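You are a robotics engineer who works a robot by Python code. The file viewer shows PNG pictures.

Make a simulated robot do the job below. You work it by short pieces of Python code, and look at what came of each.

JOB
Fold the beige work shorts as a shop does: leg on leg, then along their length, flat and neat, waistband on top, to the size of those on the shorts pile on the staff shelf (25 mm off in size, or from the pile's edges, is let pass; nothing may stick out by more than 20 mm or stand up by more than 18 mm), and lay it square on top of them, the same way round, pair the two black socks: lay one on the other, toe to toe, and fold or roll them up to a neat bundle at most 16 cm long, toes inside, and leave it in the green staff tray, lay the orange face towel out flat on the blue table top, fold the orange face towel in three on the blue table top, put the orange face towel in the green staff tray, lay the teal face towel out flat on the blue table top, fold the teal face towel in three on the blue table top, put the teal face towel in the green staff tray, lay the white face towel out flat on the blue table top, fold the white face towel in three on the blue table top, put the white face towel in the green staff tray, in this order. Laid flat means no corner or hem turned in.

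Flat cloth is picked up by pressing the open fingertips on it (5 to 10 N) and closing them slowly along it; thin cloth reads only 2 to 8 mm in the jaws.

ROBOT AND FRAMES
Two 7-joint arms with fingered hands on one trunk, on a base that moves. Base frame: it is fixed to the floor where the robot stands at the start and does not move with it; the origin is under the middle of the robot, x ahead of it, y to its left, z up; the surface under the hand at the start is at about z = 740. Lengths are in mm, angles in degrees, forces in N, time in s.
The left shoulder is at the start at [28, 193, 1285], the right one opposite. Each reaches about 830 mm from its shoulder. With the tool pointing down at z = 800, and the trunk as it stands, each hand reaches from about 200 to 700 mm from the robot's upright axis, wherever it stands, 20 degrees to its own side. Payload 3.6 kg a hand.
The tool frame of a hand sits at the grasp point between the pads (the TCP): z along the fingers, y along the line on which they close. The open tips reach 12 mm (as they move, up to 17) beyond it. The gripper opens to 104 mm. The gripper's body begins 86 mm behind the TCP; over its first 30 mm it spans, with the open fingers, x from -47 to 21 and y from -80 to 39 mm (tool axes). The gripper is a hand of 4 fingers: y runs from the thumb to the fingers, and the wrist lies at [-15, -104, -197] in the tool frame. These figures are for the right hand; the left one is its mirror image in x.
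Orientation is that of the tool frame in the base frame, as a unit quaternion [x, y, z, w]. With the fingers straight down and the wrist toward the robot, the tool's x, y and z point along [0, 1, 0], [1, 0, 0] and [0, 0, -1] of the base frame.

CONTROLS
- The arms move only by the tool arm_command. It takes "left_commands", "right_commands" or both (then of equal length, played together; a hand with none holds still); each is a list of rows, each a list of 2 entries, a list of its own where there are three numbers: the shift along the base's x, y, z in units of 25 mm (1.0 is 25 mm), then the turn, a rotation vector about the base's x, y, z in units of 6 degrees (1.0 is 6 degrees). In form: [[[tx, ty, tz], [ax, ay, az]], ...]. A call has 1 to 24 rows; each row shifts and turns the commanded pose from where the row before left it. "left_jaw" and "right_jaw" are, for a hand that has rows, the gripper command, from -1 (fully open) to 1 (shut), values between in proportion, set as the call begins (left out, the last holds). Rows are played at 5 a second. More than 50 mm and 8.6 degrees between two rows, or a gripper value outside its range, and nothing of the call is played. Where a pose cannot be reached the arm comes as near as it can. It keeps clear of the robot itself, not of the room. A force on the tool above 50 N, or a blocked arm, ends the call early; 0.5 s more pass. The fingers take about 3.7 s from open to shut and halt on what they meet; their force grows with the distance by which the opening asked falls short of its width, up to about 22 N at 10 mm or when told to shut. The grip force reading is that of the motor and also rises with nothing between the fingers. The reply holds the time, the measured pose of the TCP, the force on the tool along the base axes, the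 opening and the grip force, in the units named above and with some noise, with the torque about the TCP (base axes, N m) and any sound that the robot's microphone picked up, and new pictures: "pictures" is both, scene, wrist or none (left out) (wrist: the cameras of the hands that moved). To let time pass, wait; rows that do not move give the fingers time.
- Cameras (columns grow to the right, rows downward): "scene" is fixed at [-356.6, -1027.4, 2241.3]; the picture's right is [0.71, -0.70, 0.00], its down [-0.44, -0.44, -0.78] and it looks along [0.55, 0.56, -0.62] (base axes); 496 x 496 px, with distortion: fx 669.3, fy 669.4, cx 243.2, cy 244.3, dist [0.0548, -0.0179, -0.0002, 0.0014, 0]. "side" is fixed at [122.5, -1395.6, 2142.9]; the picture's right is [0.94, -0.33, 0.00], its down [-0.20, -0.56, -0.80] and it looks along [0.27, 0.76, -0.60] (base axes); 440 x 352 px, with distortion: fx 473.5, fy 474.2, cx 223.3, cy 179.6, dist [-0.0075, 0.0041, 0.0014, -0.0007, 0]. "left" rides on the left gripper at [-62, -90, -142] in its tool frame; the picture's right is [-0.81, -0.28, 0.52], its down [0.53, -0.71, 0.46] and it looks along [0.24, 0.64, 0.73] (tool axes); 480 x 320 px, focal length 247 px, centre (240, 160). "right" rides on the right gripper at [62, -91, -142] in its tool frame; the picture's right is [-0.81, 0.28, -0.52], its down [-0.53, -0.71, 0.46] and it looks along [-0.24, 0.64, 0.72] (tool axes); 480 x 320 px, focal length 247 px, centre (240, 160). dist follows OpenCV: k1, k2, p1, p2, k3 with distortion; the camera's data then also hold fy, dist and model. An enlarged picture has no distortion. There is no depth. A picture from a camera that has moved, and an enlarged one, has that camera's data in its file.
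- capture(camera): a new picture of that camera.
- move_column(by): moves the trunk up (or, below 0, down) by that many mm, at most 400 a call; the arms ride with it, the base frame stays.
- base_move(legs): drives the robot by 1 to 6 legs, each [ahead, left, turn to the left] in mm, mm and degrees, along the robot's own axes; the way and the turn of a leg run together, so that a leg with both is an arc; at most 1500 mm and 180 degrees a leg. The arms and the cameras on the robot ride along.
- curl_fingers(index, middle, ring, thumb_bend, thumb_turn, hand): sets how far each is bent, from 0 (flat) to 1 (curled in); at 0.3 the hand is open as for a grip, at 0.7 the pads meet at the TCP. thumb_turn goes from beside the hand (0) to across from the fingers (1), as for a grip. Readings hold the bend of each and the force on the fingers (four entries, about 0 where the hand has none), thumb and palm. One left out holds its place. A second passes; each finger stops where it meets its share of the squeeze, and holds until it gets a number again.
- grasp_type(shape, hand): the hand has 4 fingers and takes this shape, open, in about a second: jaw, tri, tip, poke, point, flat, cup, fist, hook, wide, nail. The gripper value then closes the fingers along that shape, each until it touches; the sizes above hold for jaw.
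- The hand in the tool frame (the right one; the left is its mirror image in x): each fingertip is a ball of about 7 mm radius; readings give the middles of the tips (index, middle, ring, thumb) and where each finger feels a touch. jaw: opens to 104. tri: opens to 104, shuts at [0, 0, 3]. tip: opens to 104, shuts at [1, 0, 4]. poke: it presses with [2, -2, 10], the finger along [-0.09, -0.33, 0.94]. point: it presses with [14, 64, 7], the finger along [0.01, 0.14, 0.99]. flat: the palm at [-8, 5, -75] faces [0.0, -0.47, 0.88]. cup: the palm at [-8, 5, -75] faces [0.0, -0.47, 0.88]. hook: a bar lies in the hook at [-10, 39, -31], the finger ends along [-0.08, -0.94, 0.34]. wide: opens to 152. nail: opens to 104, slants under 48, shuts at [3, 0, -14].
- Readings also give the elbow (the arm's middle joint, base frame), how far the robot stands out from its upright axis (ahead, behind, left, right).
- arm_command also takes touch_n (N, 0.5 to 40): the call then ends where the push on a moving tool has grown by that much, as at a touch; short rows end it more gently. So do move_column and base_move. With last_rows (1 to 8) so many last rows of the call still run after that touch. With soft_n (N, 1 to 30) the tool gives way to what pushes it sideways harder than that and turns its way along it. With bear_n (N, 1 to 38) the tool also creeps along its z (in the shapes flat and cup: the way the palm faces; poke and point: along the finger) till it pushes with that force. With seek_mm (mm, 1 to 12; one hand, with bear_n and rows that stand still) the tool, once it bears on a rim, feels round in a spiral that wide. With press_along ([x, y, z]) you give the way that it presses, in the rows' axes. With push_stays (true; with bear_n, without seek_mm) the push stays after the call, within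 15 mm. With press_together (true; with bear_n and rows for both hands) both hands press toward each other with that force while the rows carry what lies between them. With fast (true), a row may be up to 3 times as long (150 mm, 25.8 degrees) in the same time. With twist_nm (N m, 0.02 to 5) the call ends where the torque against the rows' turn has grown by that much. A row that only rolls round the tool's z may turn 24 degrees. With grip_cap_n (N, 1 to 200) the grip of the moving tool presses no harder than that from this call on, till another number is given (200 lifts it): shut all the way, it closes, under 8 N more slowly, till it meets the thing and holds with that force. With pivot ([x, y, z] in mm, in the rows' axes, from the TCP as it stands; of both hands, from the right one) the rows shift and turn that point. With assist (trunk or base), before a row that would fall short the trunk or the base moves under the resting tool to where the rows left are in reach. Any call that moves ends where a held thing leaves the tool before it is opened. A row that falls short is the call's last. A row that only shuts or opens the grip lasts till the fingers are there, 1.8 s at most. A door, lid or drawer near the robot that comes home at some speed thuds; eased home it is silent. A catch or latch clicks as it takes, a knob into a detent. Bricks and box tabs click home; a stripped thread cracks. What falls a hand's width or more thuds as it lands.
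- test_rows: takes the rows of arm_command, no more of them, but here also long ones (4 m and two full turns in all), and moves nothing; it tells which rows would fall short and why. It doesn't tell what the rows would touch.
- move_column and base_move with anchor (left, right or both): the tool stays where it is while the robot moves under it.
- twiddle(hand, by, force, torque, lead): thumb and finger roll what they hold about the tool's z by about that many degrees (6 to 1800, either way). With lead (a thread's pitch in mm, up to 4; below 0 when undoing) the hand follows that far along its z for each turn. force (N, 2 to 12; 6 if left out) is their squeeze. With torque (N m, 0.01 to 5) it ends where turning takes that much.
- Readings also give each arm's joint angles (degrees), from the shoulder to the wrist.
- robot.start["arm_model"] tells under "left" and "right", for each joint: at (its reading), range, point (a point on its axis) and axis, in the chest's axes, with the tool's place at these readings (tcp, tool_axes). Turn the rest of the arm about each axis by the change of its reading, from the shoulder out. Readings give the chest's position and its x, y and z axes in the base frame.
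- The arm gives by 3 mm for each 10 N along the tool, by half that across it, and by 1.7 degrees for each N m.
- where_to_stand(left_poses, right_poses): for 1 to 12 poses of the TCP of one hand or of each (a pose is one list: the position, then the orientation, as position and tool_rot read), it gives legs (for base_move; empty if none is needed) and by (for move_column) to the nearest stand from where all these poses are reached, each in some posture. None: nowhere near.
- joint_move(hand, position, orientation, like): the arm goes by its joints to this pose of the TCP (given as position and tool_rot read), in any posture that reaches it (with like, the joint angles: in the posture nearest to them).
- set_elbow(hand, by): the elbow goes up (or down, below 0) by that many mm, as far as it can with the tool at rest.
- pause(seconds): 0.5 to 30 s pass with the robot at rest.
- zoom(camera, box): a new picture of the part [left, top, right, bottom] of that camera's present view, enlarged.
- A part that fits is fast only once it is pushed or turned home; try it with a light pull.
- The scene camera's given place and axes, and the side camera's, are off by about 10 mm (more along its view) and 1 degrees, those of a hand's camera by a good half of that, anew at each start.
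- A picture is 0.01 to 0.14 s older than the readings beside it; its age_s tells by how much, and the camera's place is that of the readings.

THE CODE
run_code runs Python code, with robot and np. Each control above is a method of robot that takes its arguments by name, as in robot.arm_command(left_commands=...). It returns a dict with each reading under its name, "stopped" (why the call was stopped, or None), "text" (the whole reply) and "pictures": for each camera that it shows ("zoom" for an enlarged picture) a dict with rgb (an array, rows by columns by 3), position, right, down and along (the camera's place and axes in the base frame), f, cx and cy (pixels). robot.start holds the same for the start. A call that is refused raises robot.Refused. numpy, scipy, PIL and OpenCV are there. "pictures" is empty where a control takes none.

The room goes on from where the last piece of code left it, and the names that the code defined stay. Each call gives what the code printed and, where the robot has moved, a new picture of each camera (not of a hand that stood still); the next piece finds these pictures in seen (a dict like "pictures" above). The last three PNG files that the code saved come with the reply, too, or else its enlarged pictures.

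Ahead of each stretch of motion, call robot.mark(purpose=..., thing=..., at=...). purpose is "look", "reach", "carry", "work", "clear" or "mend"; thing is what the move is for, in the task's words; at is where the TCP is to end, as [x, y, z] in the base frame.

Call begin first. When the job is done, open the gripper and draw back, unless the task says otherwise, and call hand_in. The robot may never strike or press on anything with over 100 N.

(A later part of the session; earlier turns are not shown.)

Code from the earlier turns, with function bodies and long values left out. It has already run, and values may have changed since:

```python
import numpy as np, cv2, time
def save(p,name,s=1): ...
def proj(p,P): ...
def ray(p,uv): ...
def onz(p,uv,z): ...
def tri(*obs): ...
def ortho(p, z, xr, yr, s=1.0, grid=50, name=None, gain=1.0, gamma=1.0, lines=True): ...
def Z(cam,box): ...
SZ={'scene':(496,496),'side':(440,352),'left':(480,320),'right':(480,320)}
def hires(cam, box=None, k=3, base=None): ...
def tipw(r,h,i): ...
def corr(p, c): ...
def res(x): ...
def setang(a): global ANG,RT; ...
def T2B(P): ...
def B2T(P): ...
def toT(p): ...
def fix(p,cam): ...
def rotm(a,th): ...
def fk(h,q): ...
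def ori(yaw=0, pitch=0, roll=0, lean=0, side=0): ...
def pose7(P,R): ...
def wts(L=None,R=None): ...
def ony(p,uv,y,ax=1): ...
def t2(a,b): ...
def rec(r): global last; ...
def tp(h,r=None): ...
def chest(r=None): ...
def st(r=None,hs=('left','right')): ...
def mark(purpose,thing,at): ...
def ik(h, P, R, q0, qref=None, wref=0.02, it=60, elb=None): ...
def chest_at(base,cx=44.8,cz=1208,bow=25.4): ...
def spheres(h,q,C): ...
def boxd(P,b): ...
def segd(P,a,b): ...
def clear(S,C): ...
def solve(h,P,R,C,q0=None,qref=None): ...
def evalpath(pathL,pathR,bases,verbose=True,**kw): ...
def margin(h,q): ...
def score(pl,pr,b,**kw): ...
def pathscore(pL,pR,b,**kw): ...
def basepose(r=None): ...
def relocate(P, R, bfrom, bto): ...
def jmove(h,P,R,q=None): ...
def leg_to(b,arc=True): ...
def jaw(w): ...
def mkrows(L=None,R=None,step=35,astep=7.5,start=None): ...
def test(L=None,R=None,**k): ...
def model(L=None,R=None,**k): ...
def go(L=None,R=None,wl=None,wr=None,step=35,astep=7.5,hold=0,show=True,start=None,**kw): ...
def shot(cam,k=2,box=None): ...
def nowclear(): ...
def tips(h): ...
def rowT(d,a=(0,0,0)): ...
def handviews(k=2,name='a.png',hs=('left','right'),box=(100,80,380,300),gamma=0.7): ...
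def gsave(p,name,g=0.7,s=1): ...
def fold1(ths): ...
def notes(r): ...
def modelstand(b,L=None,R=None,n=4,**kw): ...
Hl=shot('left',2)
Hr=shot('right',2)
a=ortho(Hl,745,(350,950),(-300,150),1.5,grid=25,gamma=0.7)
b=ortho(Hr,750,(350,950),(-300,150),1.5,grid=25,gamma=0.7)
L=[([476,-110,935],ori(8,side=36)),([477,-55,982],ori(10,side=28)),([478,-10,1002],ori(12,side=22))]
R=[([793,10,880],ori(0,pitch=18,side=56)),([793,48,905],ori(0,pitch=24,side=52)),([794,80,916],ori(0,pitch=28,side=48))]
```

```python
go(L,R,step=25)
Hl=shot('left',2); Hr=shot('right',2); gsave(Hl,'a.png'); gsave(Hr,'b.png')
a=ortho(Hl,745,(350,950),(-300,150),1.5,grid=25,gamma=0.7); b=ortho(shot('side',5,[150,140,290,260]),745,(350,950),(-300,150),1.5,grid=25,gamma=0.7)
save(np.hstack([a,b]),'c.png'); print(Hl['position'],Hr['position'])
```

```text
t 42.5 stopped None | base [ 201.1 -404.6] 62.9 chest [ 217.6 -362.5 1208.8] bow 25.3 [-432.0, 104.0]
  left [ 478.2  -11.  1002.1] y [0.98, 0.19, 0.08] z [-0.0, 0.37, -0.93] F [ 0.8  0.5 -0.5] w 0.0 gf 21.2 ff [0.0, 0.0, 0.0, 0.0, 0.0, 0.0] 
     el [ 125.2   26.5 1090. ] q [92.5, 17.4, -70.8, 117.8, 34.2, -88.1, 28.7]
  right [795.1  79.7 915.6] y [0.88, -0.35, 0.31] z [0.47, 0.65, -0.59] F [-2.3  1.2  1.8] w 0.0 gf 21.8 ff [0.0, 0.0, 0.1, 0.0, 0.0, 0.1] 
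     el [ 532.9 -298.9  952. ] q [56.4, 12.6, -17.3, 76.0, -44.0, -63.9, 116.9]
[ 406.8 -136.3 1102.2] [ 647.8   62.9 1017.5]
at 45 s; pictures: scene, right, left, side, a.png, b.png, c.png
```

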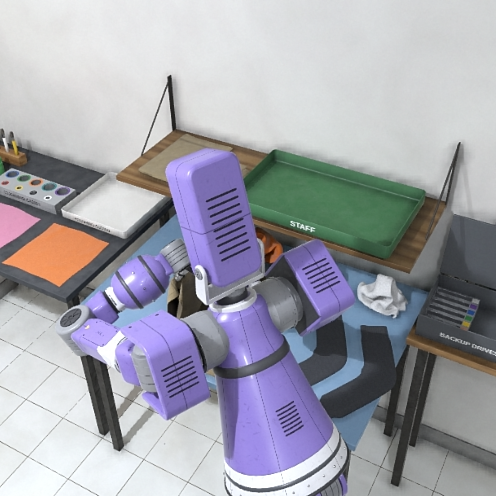

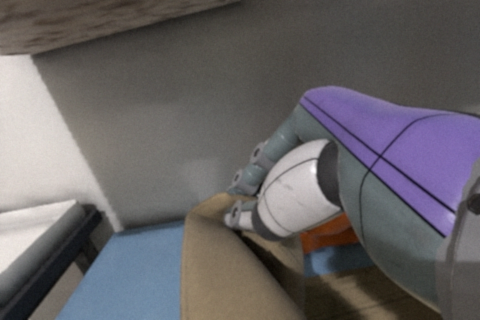

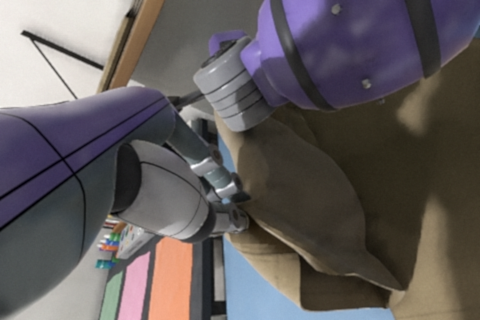

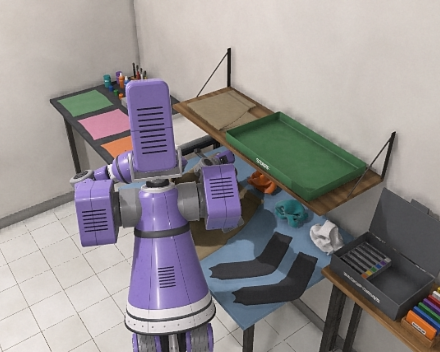

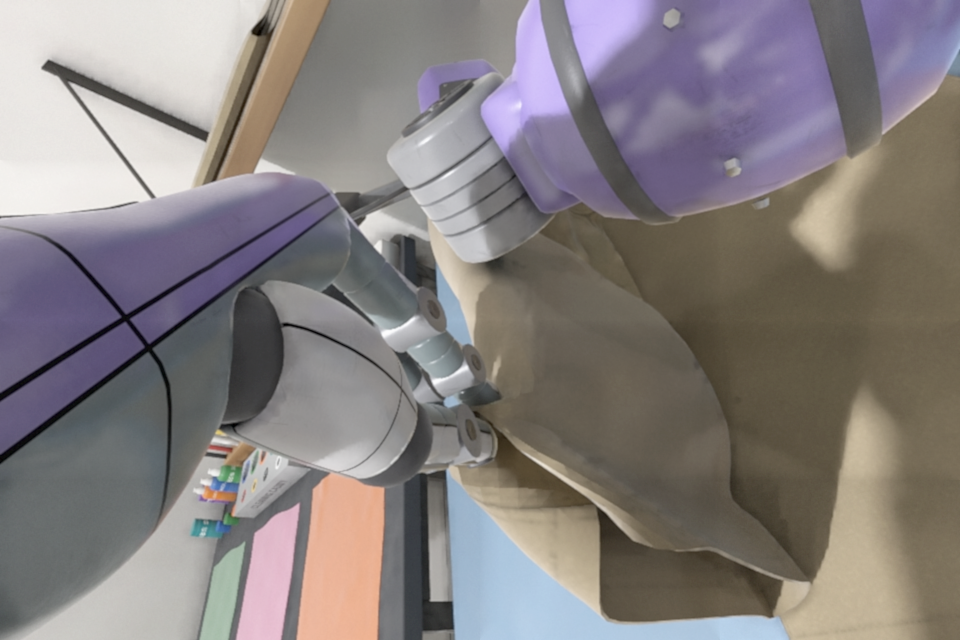

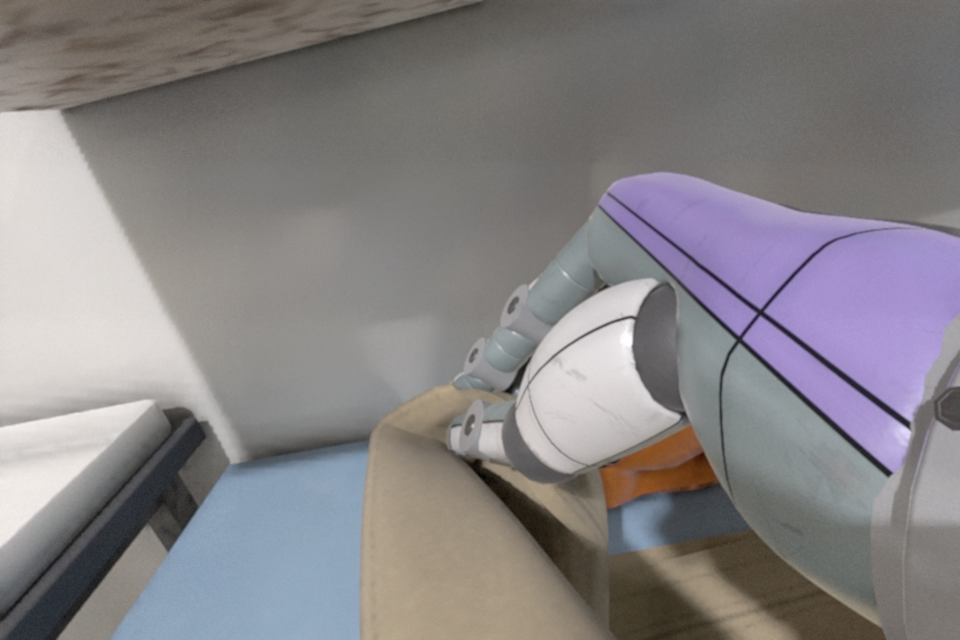

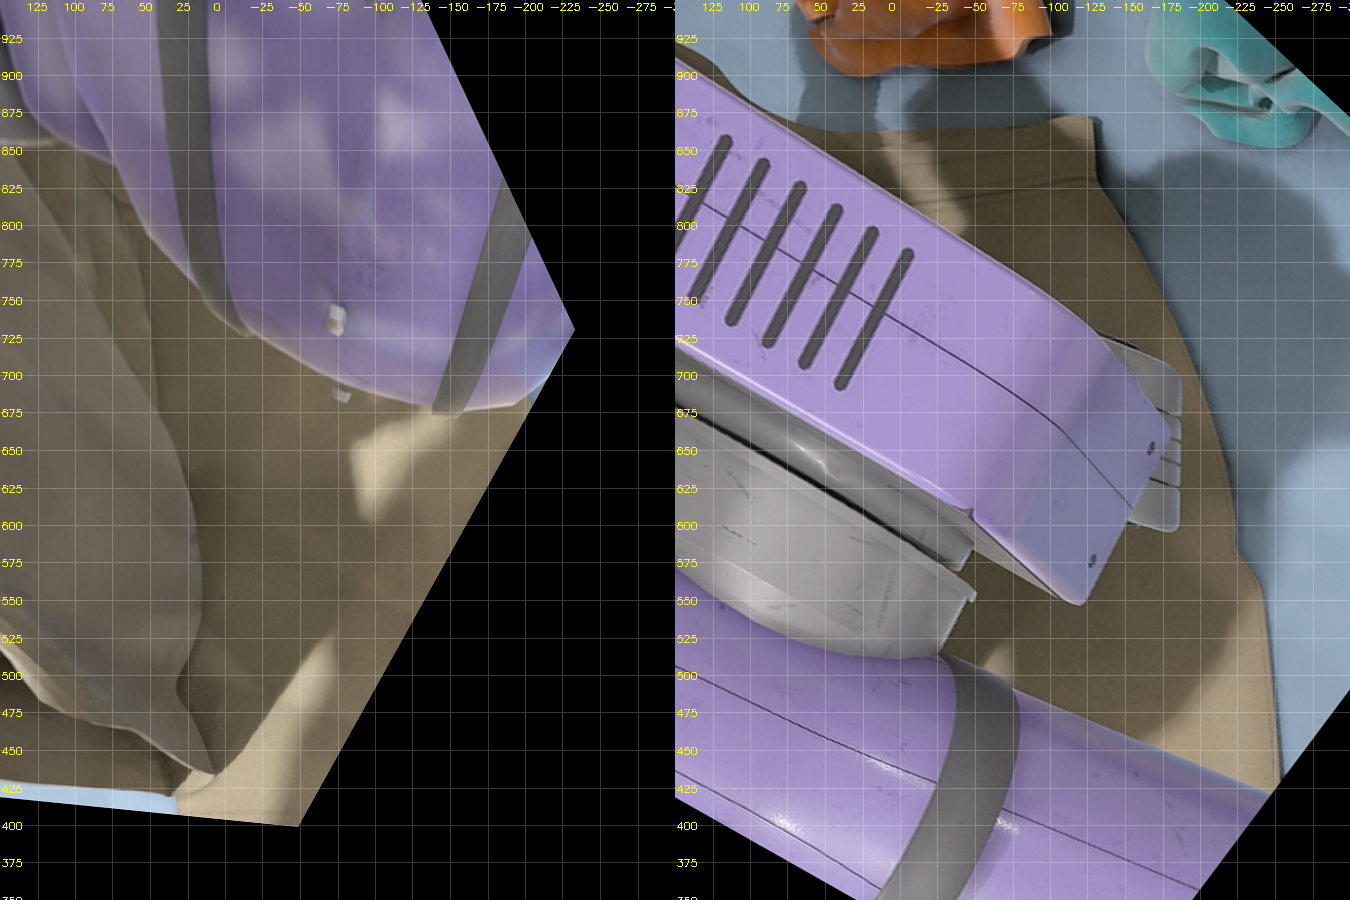

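```python
L=[([475,-75,965],ori(10,side=30)),([473,-130,905],ori(7,side=40)),([472,-162,840],ori(3,side=48)),([471,-174,782],ori(0,side=53))]
R=[([796,20,895],ori(0,pitch=20,side=60)),([798,-25,860],ori(0,pitch=12,side=70)),([800,-48,826],ori(0,pitch=6,side=77)),([801,-60,803],ori(0,pitch=3,side=80))]
model(L,R,step=22)
mark('work','beige work shorts',[471,-174,782])
go(L,R,step=22); nowclear()
Hl=shot('left',2); Hr=shot('right',2); gsave(Hl,'a.png'); gsave(Hr,'b.png')
```

```text
model left env (42, 'table', 9, 13) body 64 err 0 jm 12 q [75.0, -7.0, -121.0, 100.0, -13.0, -100.0, 43.0]
model right env (25, 'table', 8, 13) body 103 err 0 jm 27 q [26.0, 14.0, 14.0, 75.0, -46.0, 5.0, 143.0]
t 48.1 stopped None | base [ 201.  -404.4] 62.9 chest [ 217.4 -362.4 1208.8] bow 25.3 [-432.0, 104.0]
  left [ 471.8 -173.8  781.4] y [1.0, -0.0, -0.0] z [-0.0, 0.8, -0.6] F [1.2 1.6 1. ] w 0.0 gf 22.6 ff [0.1, 0.0, 0.0, 0.0, 0.0, 0.0] 
     el [ 170.5 -112.8  948. ] q [63.0, -1.8, -109.9, 100.1, -25.1, -94.8, 29.6]
  right [800.8 -60.2 803.3] y [1.0, -0.06, 0.02] z [0.06, 0.98, -0.17] F [-2.2  1.5  1. ] w 0.0 gf 21.8 ff [0.0, 0.0, 0.1, 0.0, 0.1, 0.0] 
     el [ 482.1 -441.2  899. ] q [26.0, 13.2, 15.6, 75.5, -49.4, 5.4, 144.6]
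  clear left (('table', 7, 74), 71)
  clear right (('table', 7, 27), 101)
at 48 s; pictures: scene, right, left, side, a.png, b.png
```

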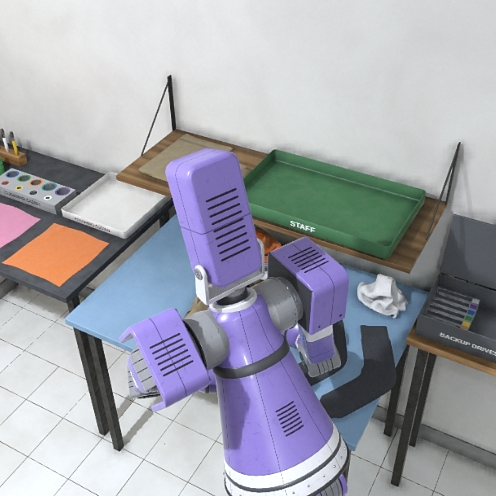

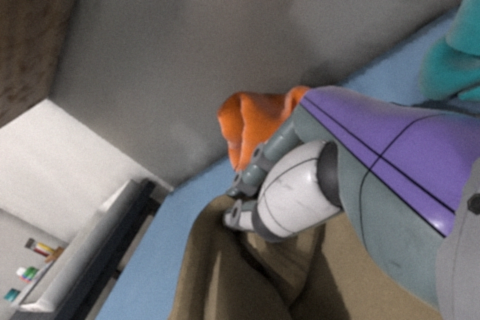

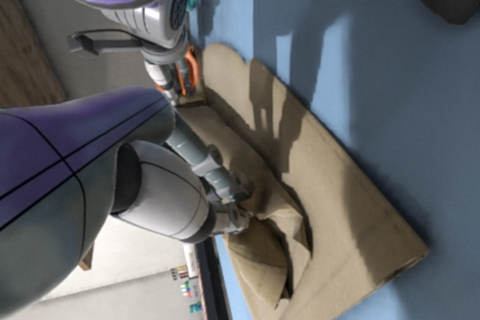

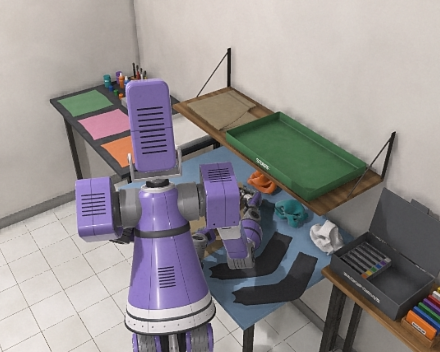

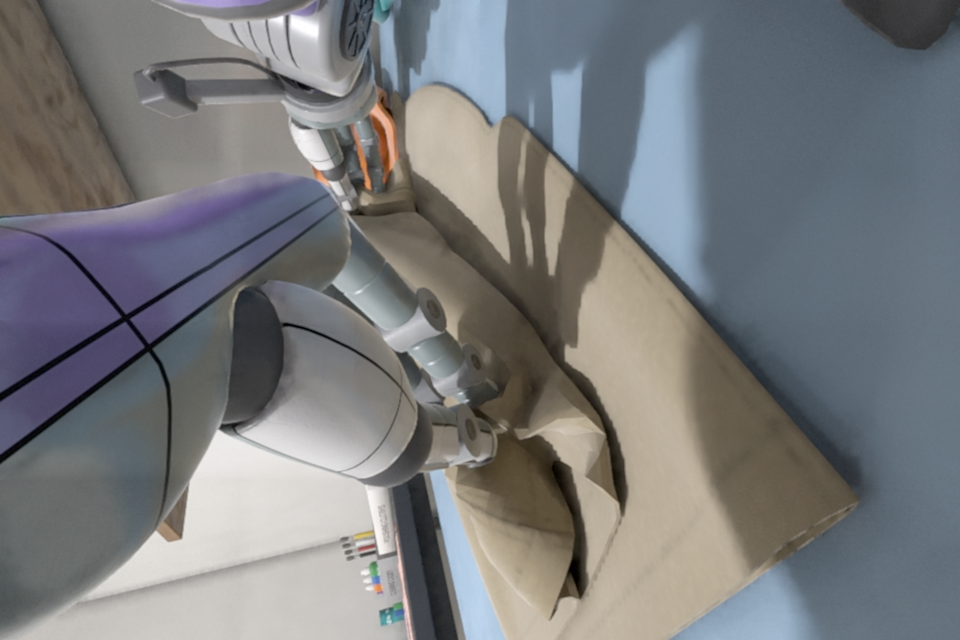

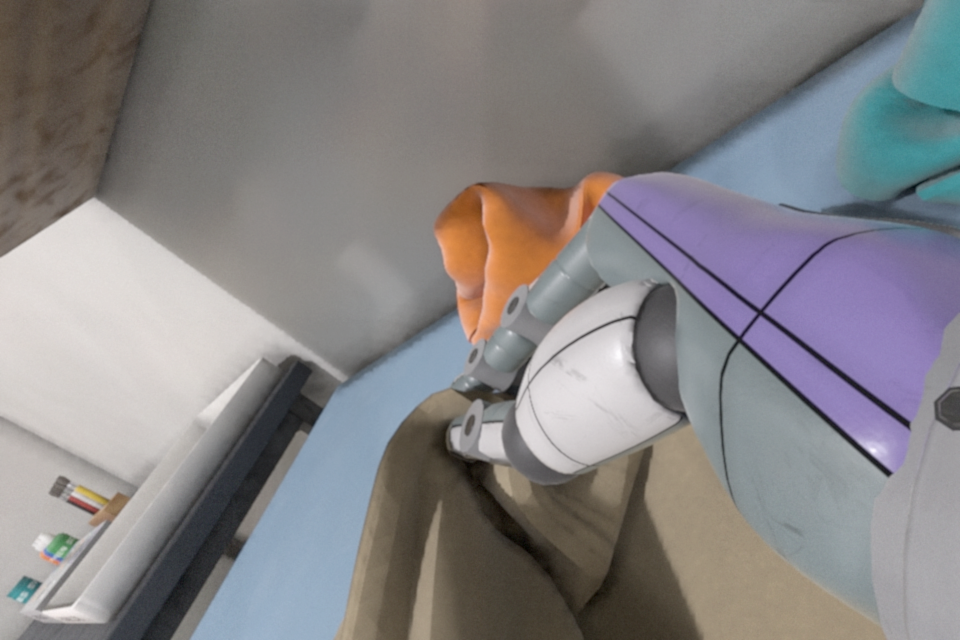

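```python
go([([468,-200,775],ori(0,side=53))],None,step=10,show=False)
mark('clear','beige work shorts',[470,-290,880])
go([([468,-204,775],ori(0,side=53))],[([800,-64,803],ori(0,pitch=3,side=80))],wl=50,wr=45,step=0.6,show=False)
go([([466,-245,785],ori(0,side=50)),([470,-275,850],ori(0,side=30)),([480,-265,900],ori(0,side=10))],[([790,-115,812],ori(0,pitch=3,side=76)),([770,-165,850],ori(0,pitch=10,side=50)),([740,-200,890],ori(0,pitch=15,side=20))],step=25)
nowclear()
Hl=shot('left',2); Hr=shot('right',2); gsave(Hl,'a.png'); gsave(Hr,'b.png')
```

```text
t 54.5 stopped None | base [ 201.  -404.4] 62.9 chest [ 217.4 -362.3 1208.9] bow 25.3 [-432.0, 104.0]
  left [ 479.7 -265.1  900.1] y [1.0, 0.0, -0.0] z [-0.0, 0.17, -0.99] F [-0.2  0.3  0.2] w 49.0 gf 0.1 ff [0.0, 0.0, 0.0, 0.0, 0.0, 0.0] 
     el [ 173.5 -171.2  924. ] q [49.5, -7.1, -75.7, 122.9, 3.1, -101.9, 16.8]
  right [ 739.2 -200.7  890.1] y [0.97, -0.09, 0.25] z [0.26, 0.33, -0.91] F [-0.8  1.   0.9] w 45.4 gf 0.0 ff [0.0, 0.1, 0.1, 0.1, 0.0, 0.0] 
     el [ 630.8 -556.8 1032. ] q [14.6, 58.8, -11.0, 132.0, -2.3, -91.4, 109.7]
  clear left (('table', 2, 209), 30)
  clear right (('shelf', 2, 25), 153)
at 54 s; pictures: scene, right, left, side, a.png, b.png
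```

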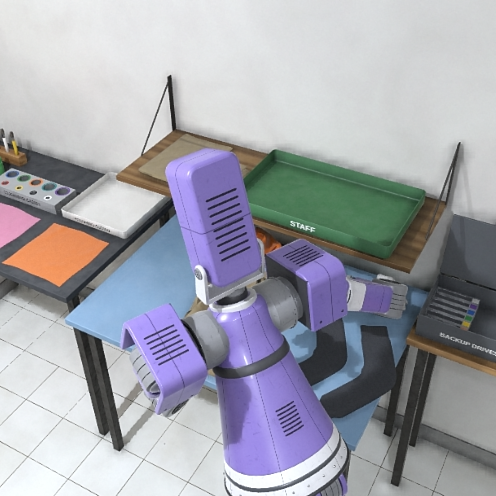

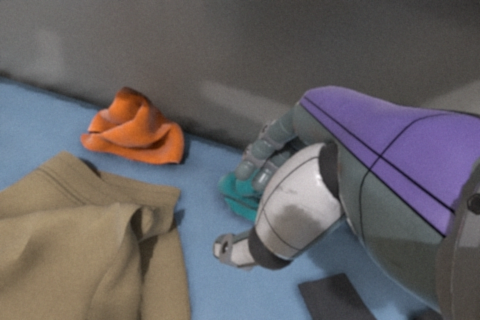

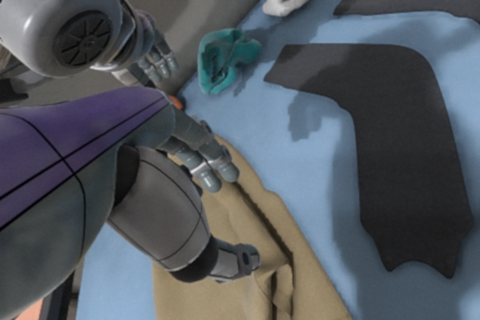

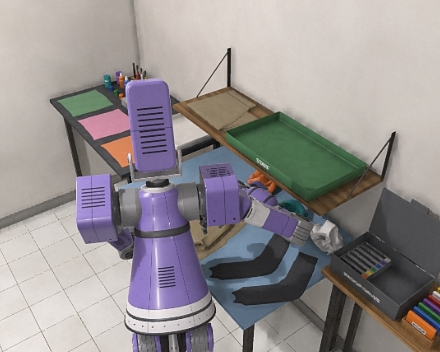

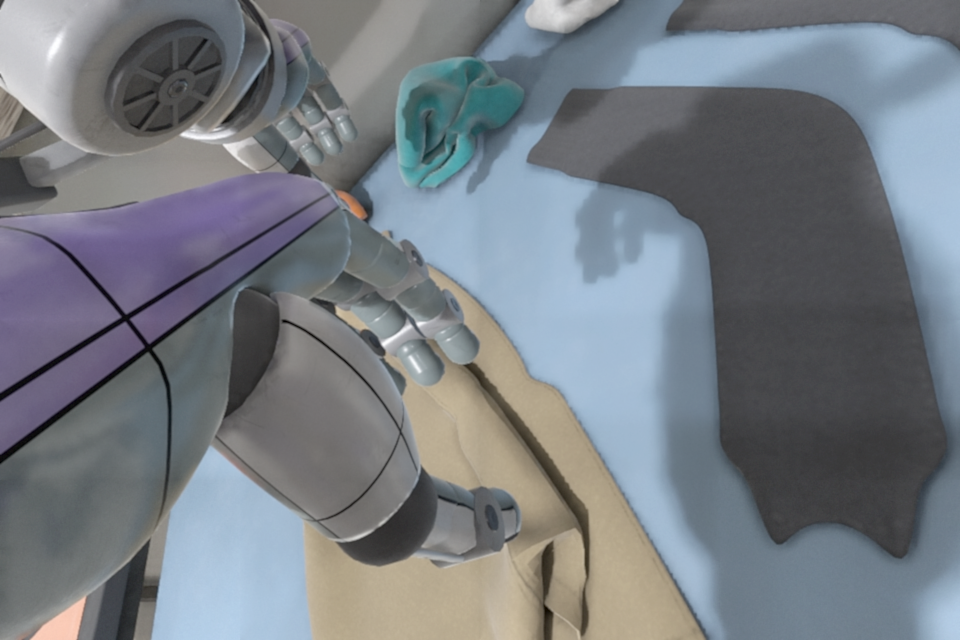

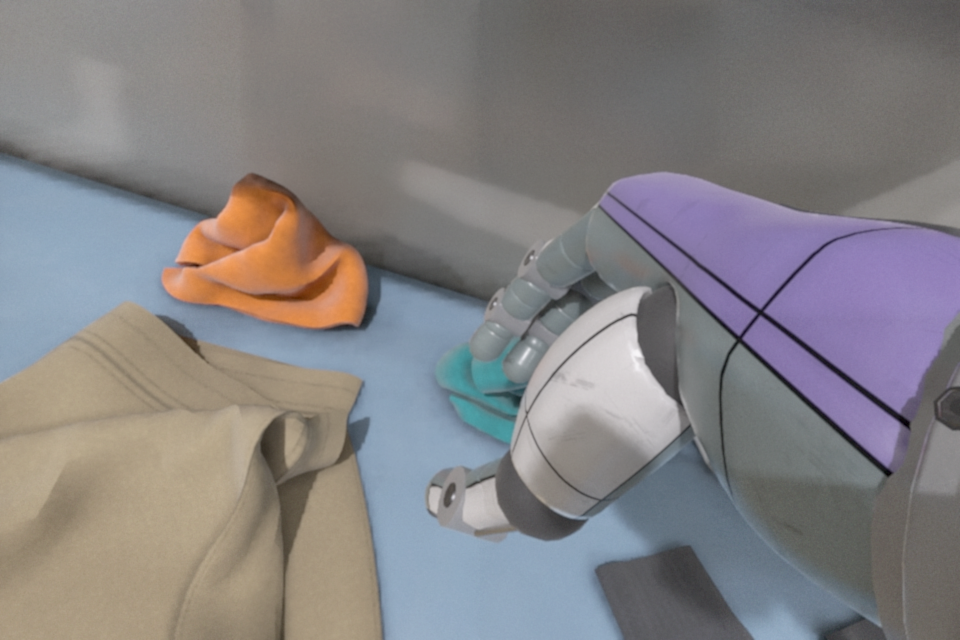

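```python
a=ortho(Hl,748,(350,950),(-300,150),1.5,grid=25,gamma=0.7); b=ortho(Hr,750,(350,950),(-300,150),1.5,grid=25,gamma=0.7)
c=ortho(shot('side',5,[150,140,290,260]),748,(350,950),(-300,150),1.5,grid=25,gamma=0.7)
save(np.hstack([a,b,c]),'a.png')
gsave(shot('right',4,[0,130,220,320]),'b.png',0.8)
gsave(shot('left',4,[150,150,370,320]),'c.png',0.8)
```

```text
at 54 s; pictures: b.png, c.png
```

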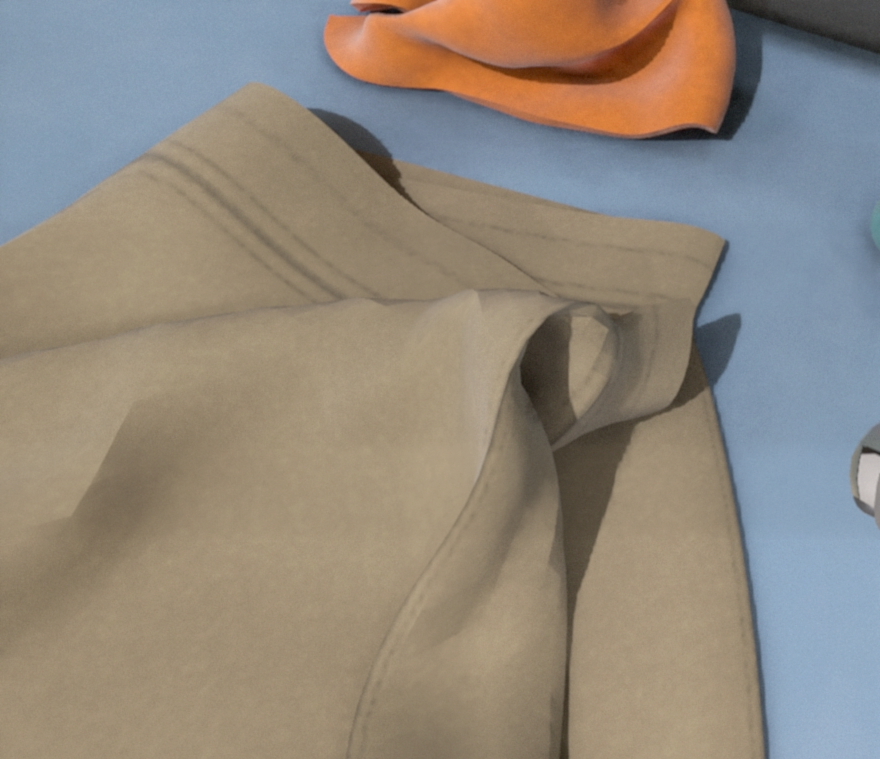

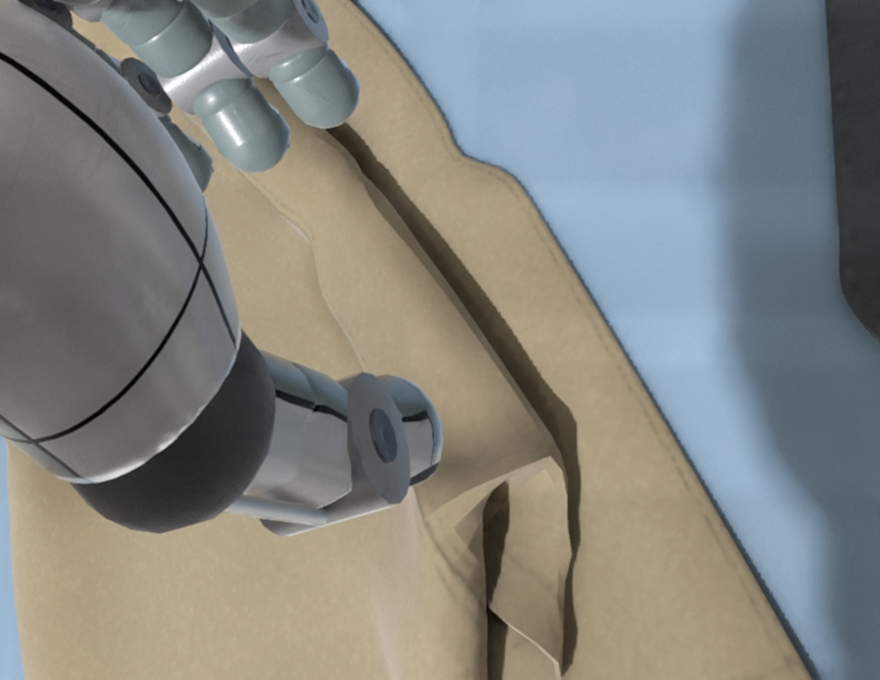

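View /workdir/runs/start0/a.png

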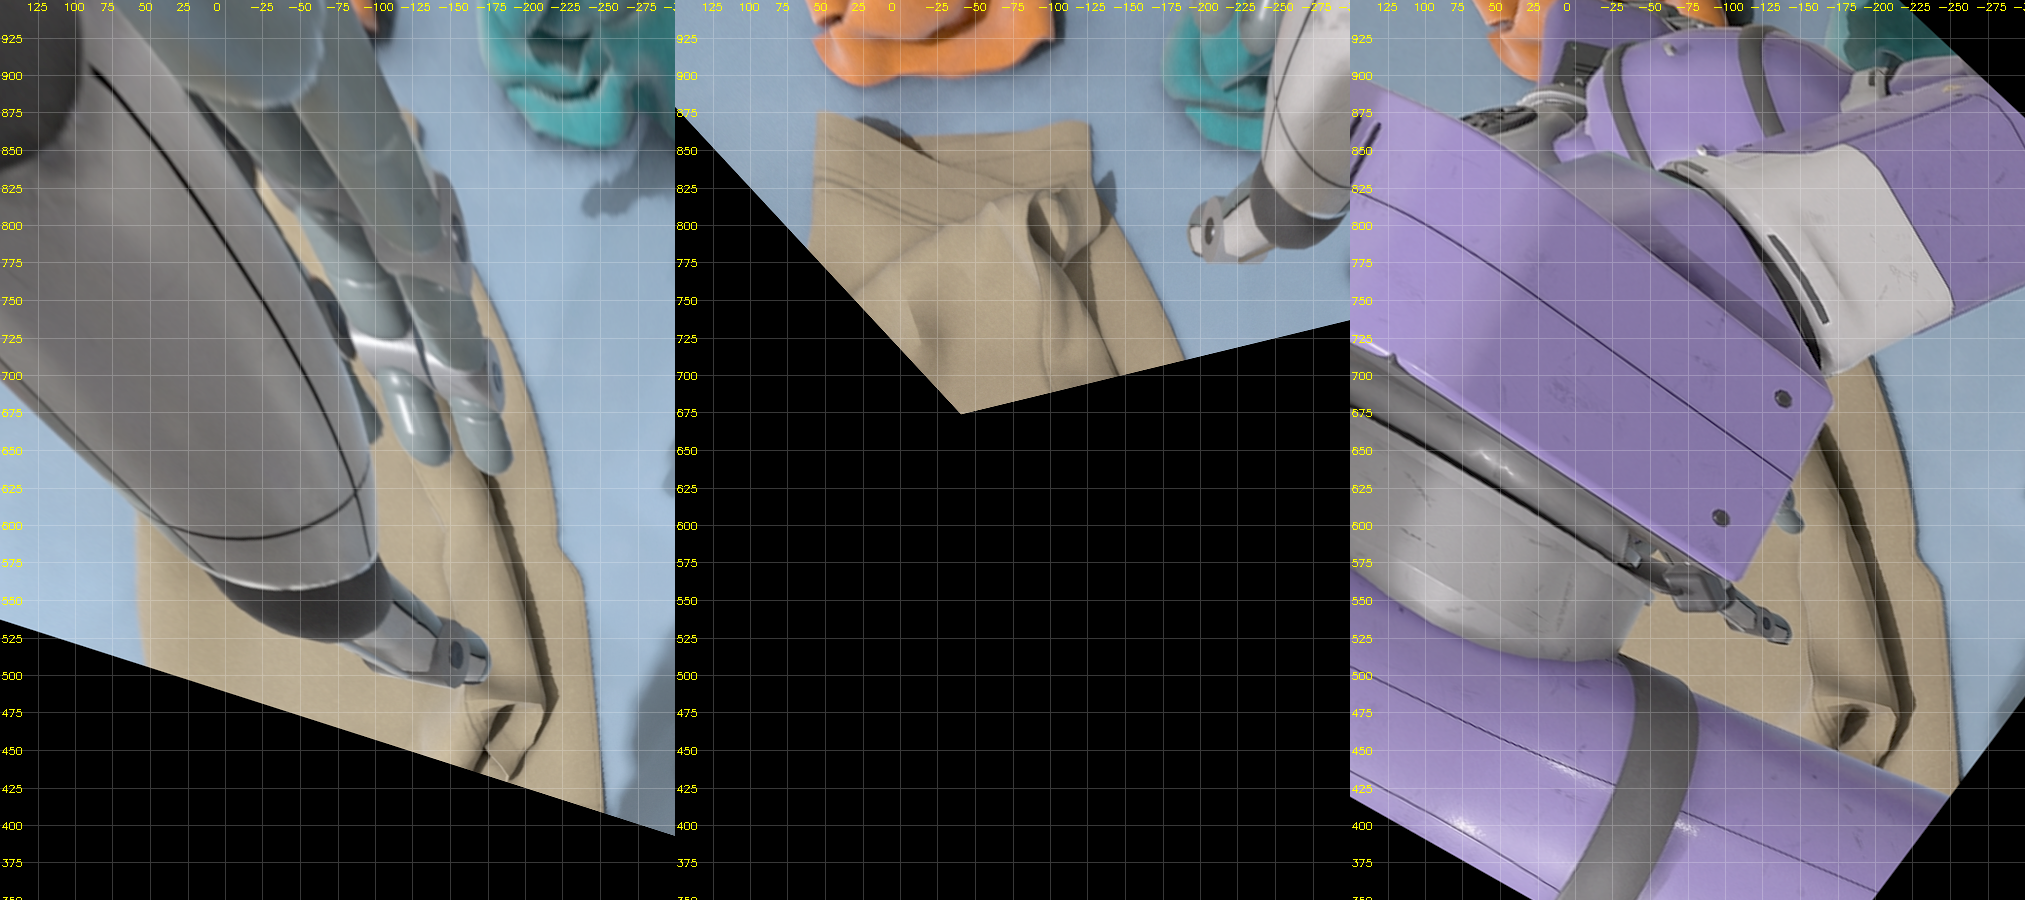

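```python
L=[([425,-130,860],ori(0,pitch=-10))]
R=[([790,-120,850],ori(0,pitch=0,side=0))]
test(L,R,step=25); model(L,R,step=25)
```

```text
test 7 every row is in reach
left fingertips at the last pose, as now bent (base frame): [[476.0, 4.0, 851.0], [471.0, 20.0, 851.0], [467.0, 35.0, 855.0], [413.0, -10.0, 863.0]]
right fingertips at the last pose, as now bent (base frame): [[818.0, 131.0, 847.0], [823.0, 114.0, 847.0], [828.0, 99.0, 851.0], [762.0, 107.0, 848.0]]
model left env (119, 'table', 9, 6) body 43 err 0 jm 14 q [52.0, 8.0, -53.0, 118.0, 30.0, -98.0, 4.0]
model right env (-24, 'shelf', 5, 6) body 165 err 0 jm 16 q [52.0, 45.0, -26.0, 97.0, 14.0, -97.0, 80.0]
at 54 s; pictures: scene, side
```

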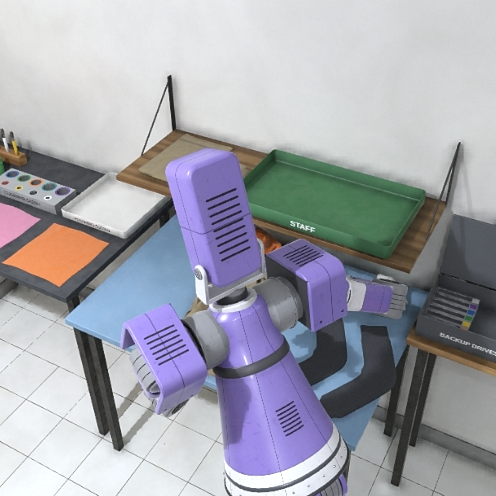

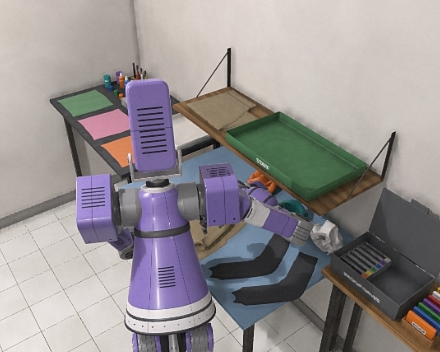

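```python
B2=[235,90,-22]
b=basepose()
L=[relocate([660,-20,900],ori(-22,pitch=15),B2,b)]; R=[relocate([470,-270,900],ori(20,pitch=5),B2,b)]
print(L[0][0],R[0][0])
test(L,R,step=35); model(L,R,step=35); modelstand(b,L,R,n=1)
```

```text
[348.4   9.1 900. ] [ 580.5 -202.4  900. ]
test 15 every row is in reach
left fingertips at the last pose, as now bent (base frame): [[343.0, 141.0, 905.0], [326.0, 144.0, 905.0], [310.0, 145.0, 908.0], [326.0, 80.0, 889.0]]
right fingertips at the last pose, as now bent (base frame): [[593.0, -1.0, 900.0], [608.0, 8.0, 900.0], [622.0, 16.0, 904.0], [631.0, -49.0, 895.0]]
model left env (166, 'table', 9, 0) body 33 err 0 jm 8 q [39.0, 20.0, -45.0, 134.0, -14.0, -94.0, 46.0]
model right env (-12, 'tray', 4, 14) body 138 err 0 jm 4 q [-56.0, 83.0, 56.0, 136.0, 70.0, -31.0, 0.0]
l e=0 q=[50, -7, -75, 124, 3, -102, 17] (('table', 9, 166), 30) | r e=0 q=[16, 58, -12, 132, -3, -92, 109] (('shelf', 2, 24), 152) | arms 30
l e=0 q=[37, 18, -42, 135, -15, -93, 42] (('table', 9, 171), 96) | r e=0 q=[-3, 60, 18, 136, 70, -58, -12] (('shelf', 4, 6), 147) | arms 194
at 54 s; pictures: scene, side
```

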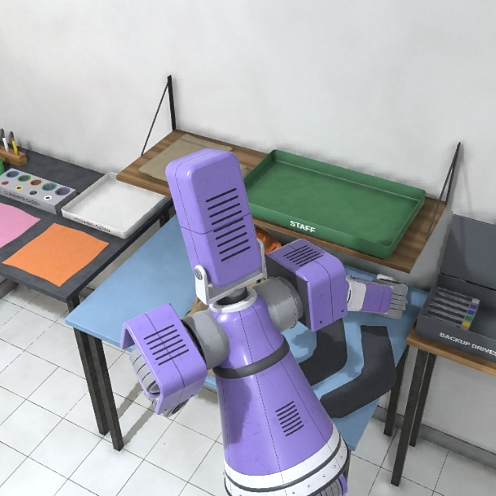

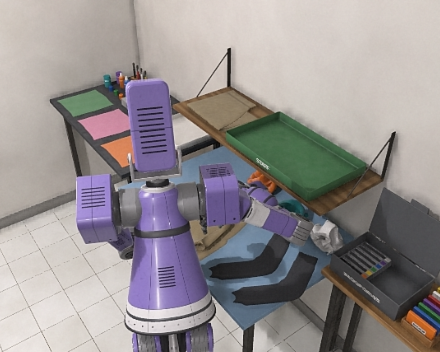

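```python
mark('mend','beige work shorts',[810,-125,770])
r=rec(robot.base_move(legs=[leg_to(B2)])); print(notes(r)); st(); nowclear()
Hs=shot('side',5,[150,130,300,260]); gsave(Hs,'a.png',0.8)
Hc=shot('scene',5,[140,240,330,400]); gsave(Hc,'b.png',0.8)
```

```text
['cut short: leg 1']
t 59.4 stopped None | base [239.8  92.2] -23.2 chest [ 276.2   75.3 1208.9] bow 25.3 [-432.0, 104.0]
  left [ 391.7 -179.9  900.2] y [0.07, -1.0, -0.0] z [0.17, 0.02, -0.98] F [ 0.2  0.1 -0.2] w 49.0 gf 0.1 ff [0.1, 0.0, 0.0, 0.0, 0.0, 0.0] 
     el [463.9 132.1 924. ] q [49.5, -7.1, -75.8, 122.8, 3.0, -101.9, 16.8]
  right [ 474.6 -434.2  890.2] y [-0.02, -0.97, 0.25] z [0.35, -0.24, -0.91] F [0.5 0.9 1.4] w 45.4 gf 0.2 ff [0.1, 0.0, 0.0, 0.0, 0.0, 0.0] 
     el [ 111.3 -350.9 1032. ] q [14.6, 58.8, -10.9, 131.9, -2.3, -91.3, 109.7]
  clear left (('table', 2, 125), 30)
  clear right (('table', 7, 195), 153)
at 59 s; pictures: scene, right, left, side, a.png, b.png
```

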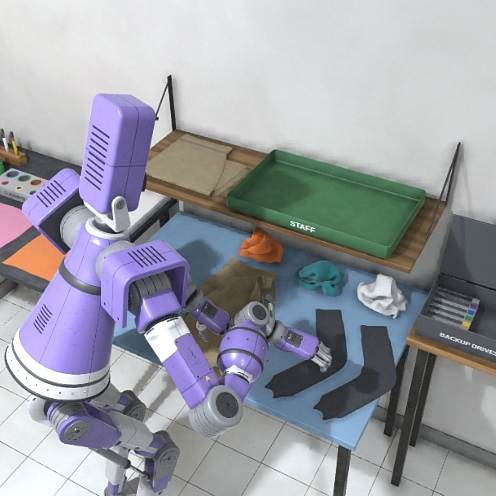

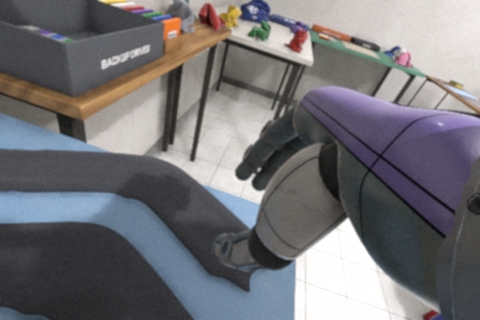

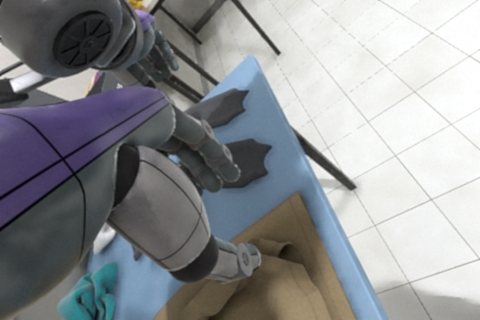

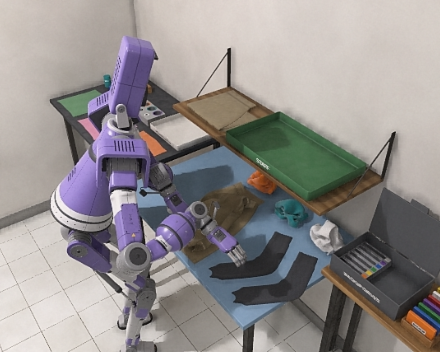

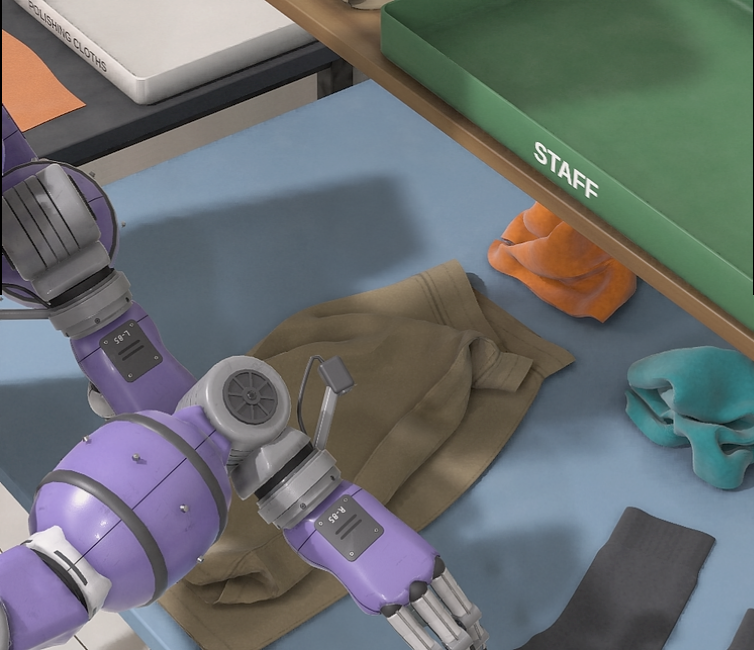

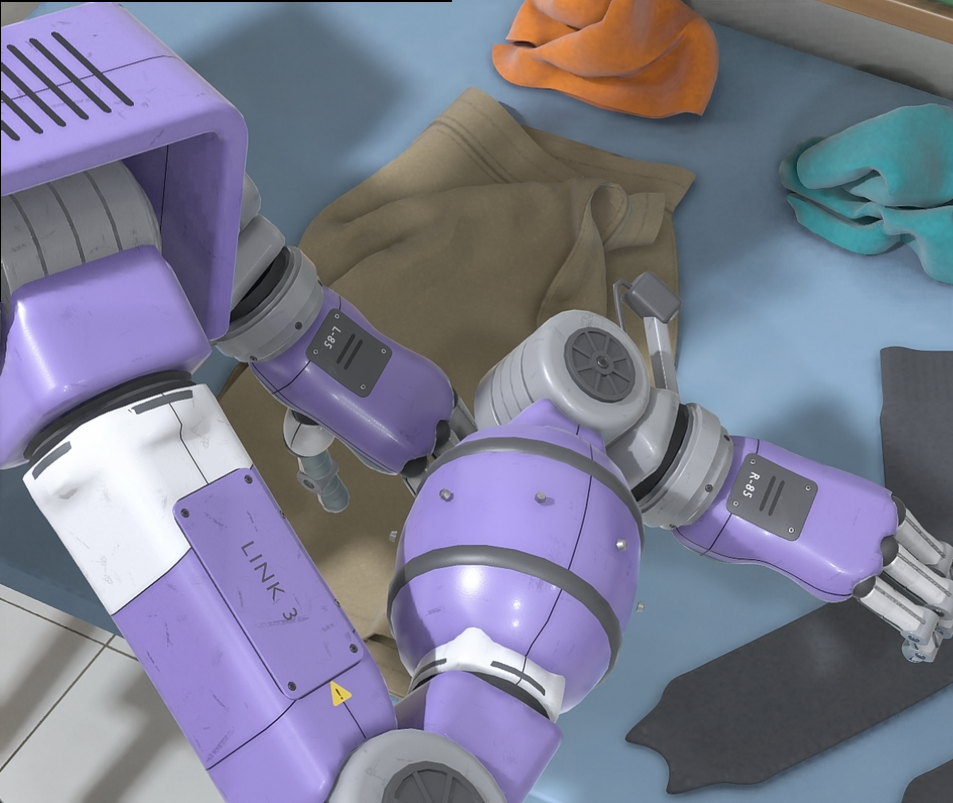

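```python
def ZF(cam,box): return fix(Z(cam,box),cam)
def view(ps,name,s=2,g=0.75):
    ims=[cv2.resize((255*(p['rgb']/255.)**g).astype(np.uint8),None,fx=s,fy=s,interpolation=cv2.INTER_CUBIC) for p in ps]
    H=max(i.shape[0] for i in ims); ims=[np.pad(i,((0,H-i.shape[0]),(0,0),(0,0))) for i in ims]
    save(np.hstack(ims),name); print('offsets',np.cumsum([0]+[i.shape[1] for i in ims]).tolist())
def around(cam,P,w):
    p=fix(robot.capture(camera=cam)['pictures'][cam],cam); u,v=proj(p,P); W,H=SZ[cam]; h=w*H/W
    x=np.clip(u-w/2,0,W-w); y=np.clip(v-h/2,0,H-h); return ZF(cam,[x,y,x+w,y+h])
A=[around('side',[800,-105,760],45),around('scene',[800,-105,760],60)]; view(A,'a.png')
Bv=[around('side',[450,-180,755],50),around('left',[450,-170,750],170)]; view(Bv,'b.png')
a=ortho(shot('left',3,[120,150,400,320]),748,(350,650),(-300,50),2.5,grid=25,gamma=0.7,name='c.png')
```

```text
offsets [0, 880, 1872]
offsets [0, 880, 1840]
at 59 s; pictures: a.png, b.png, c.png
```

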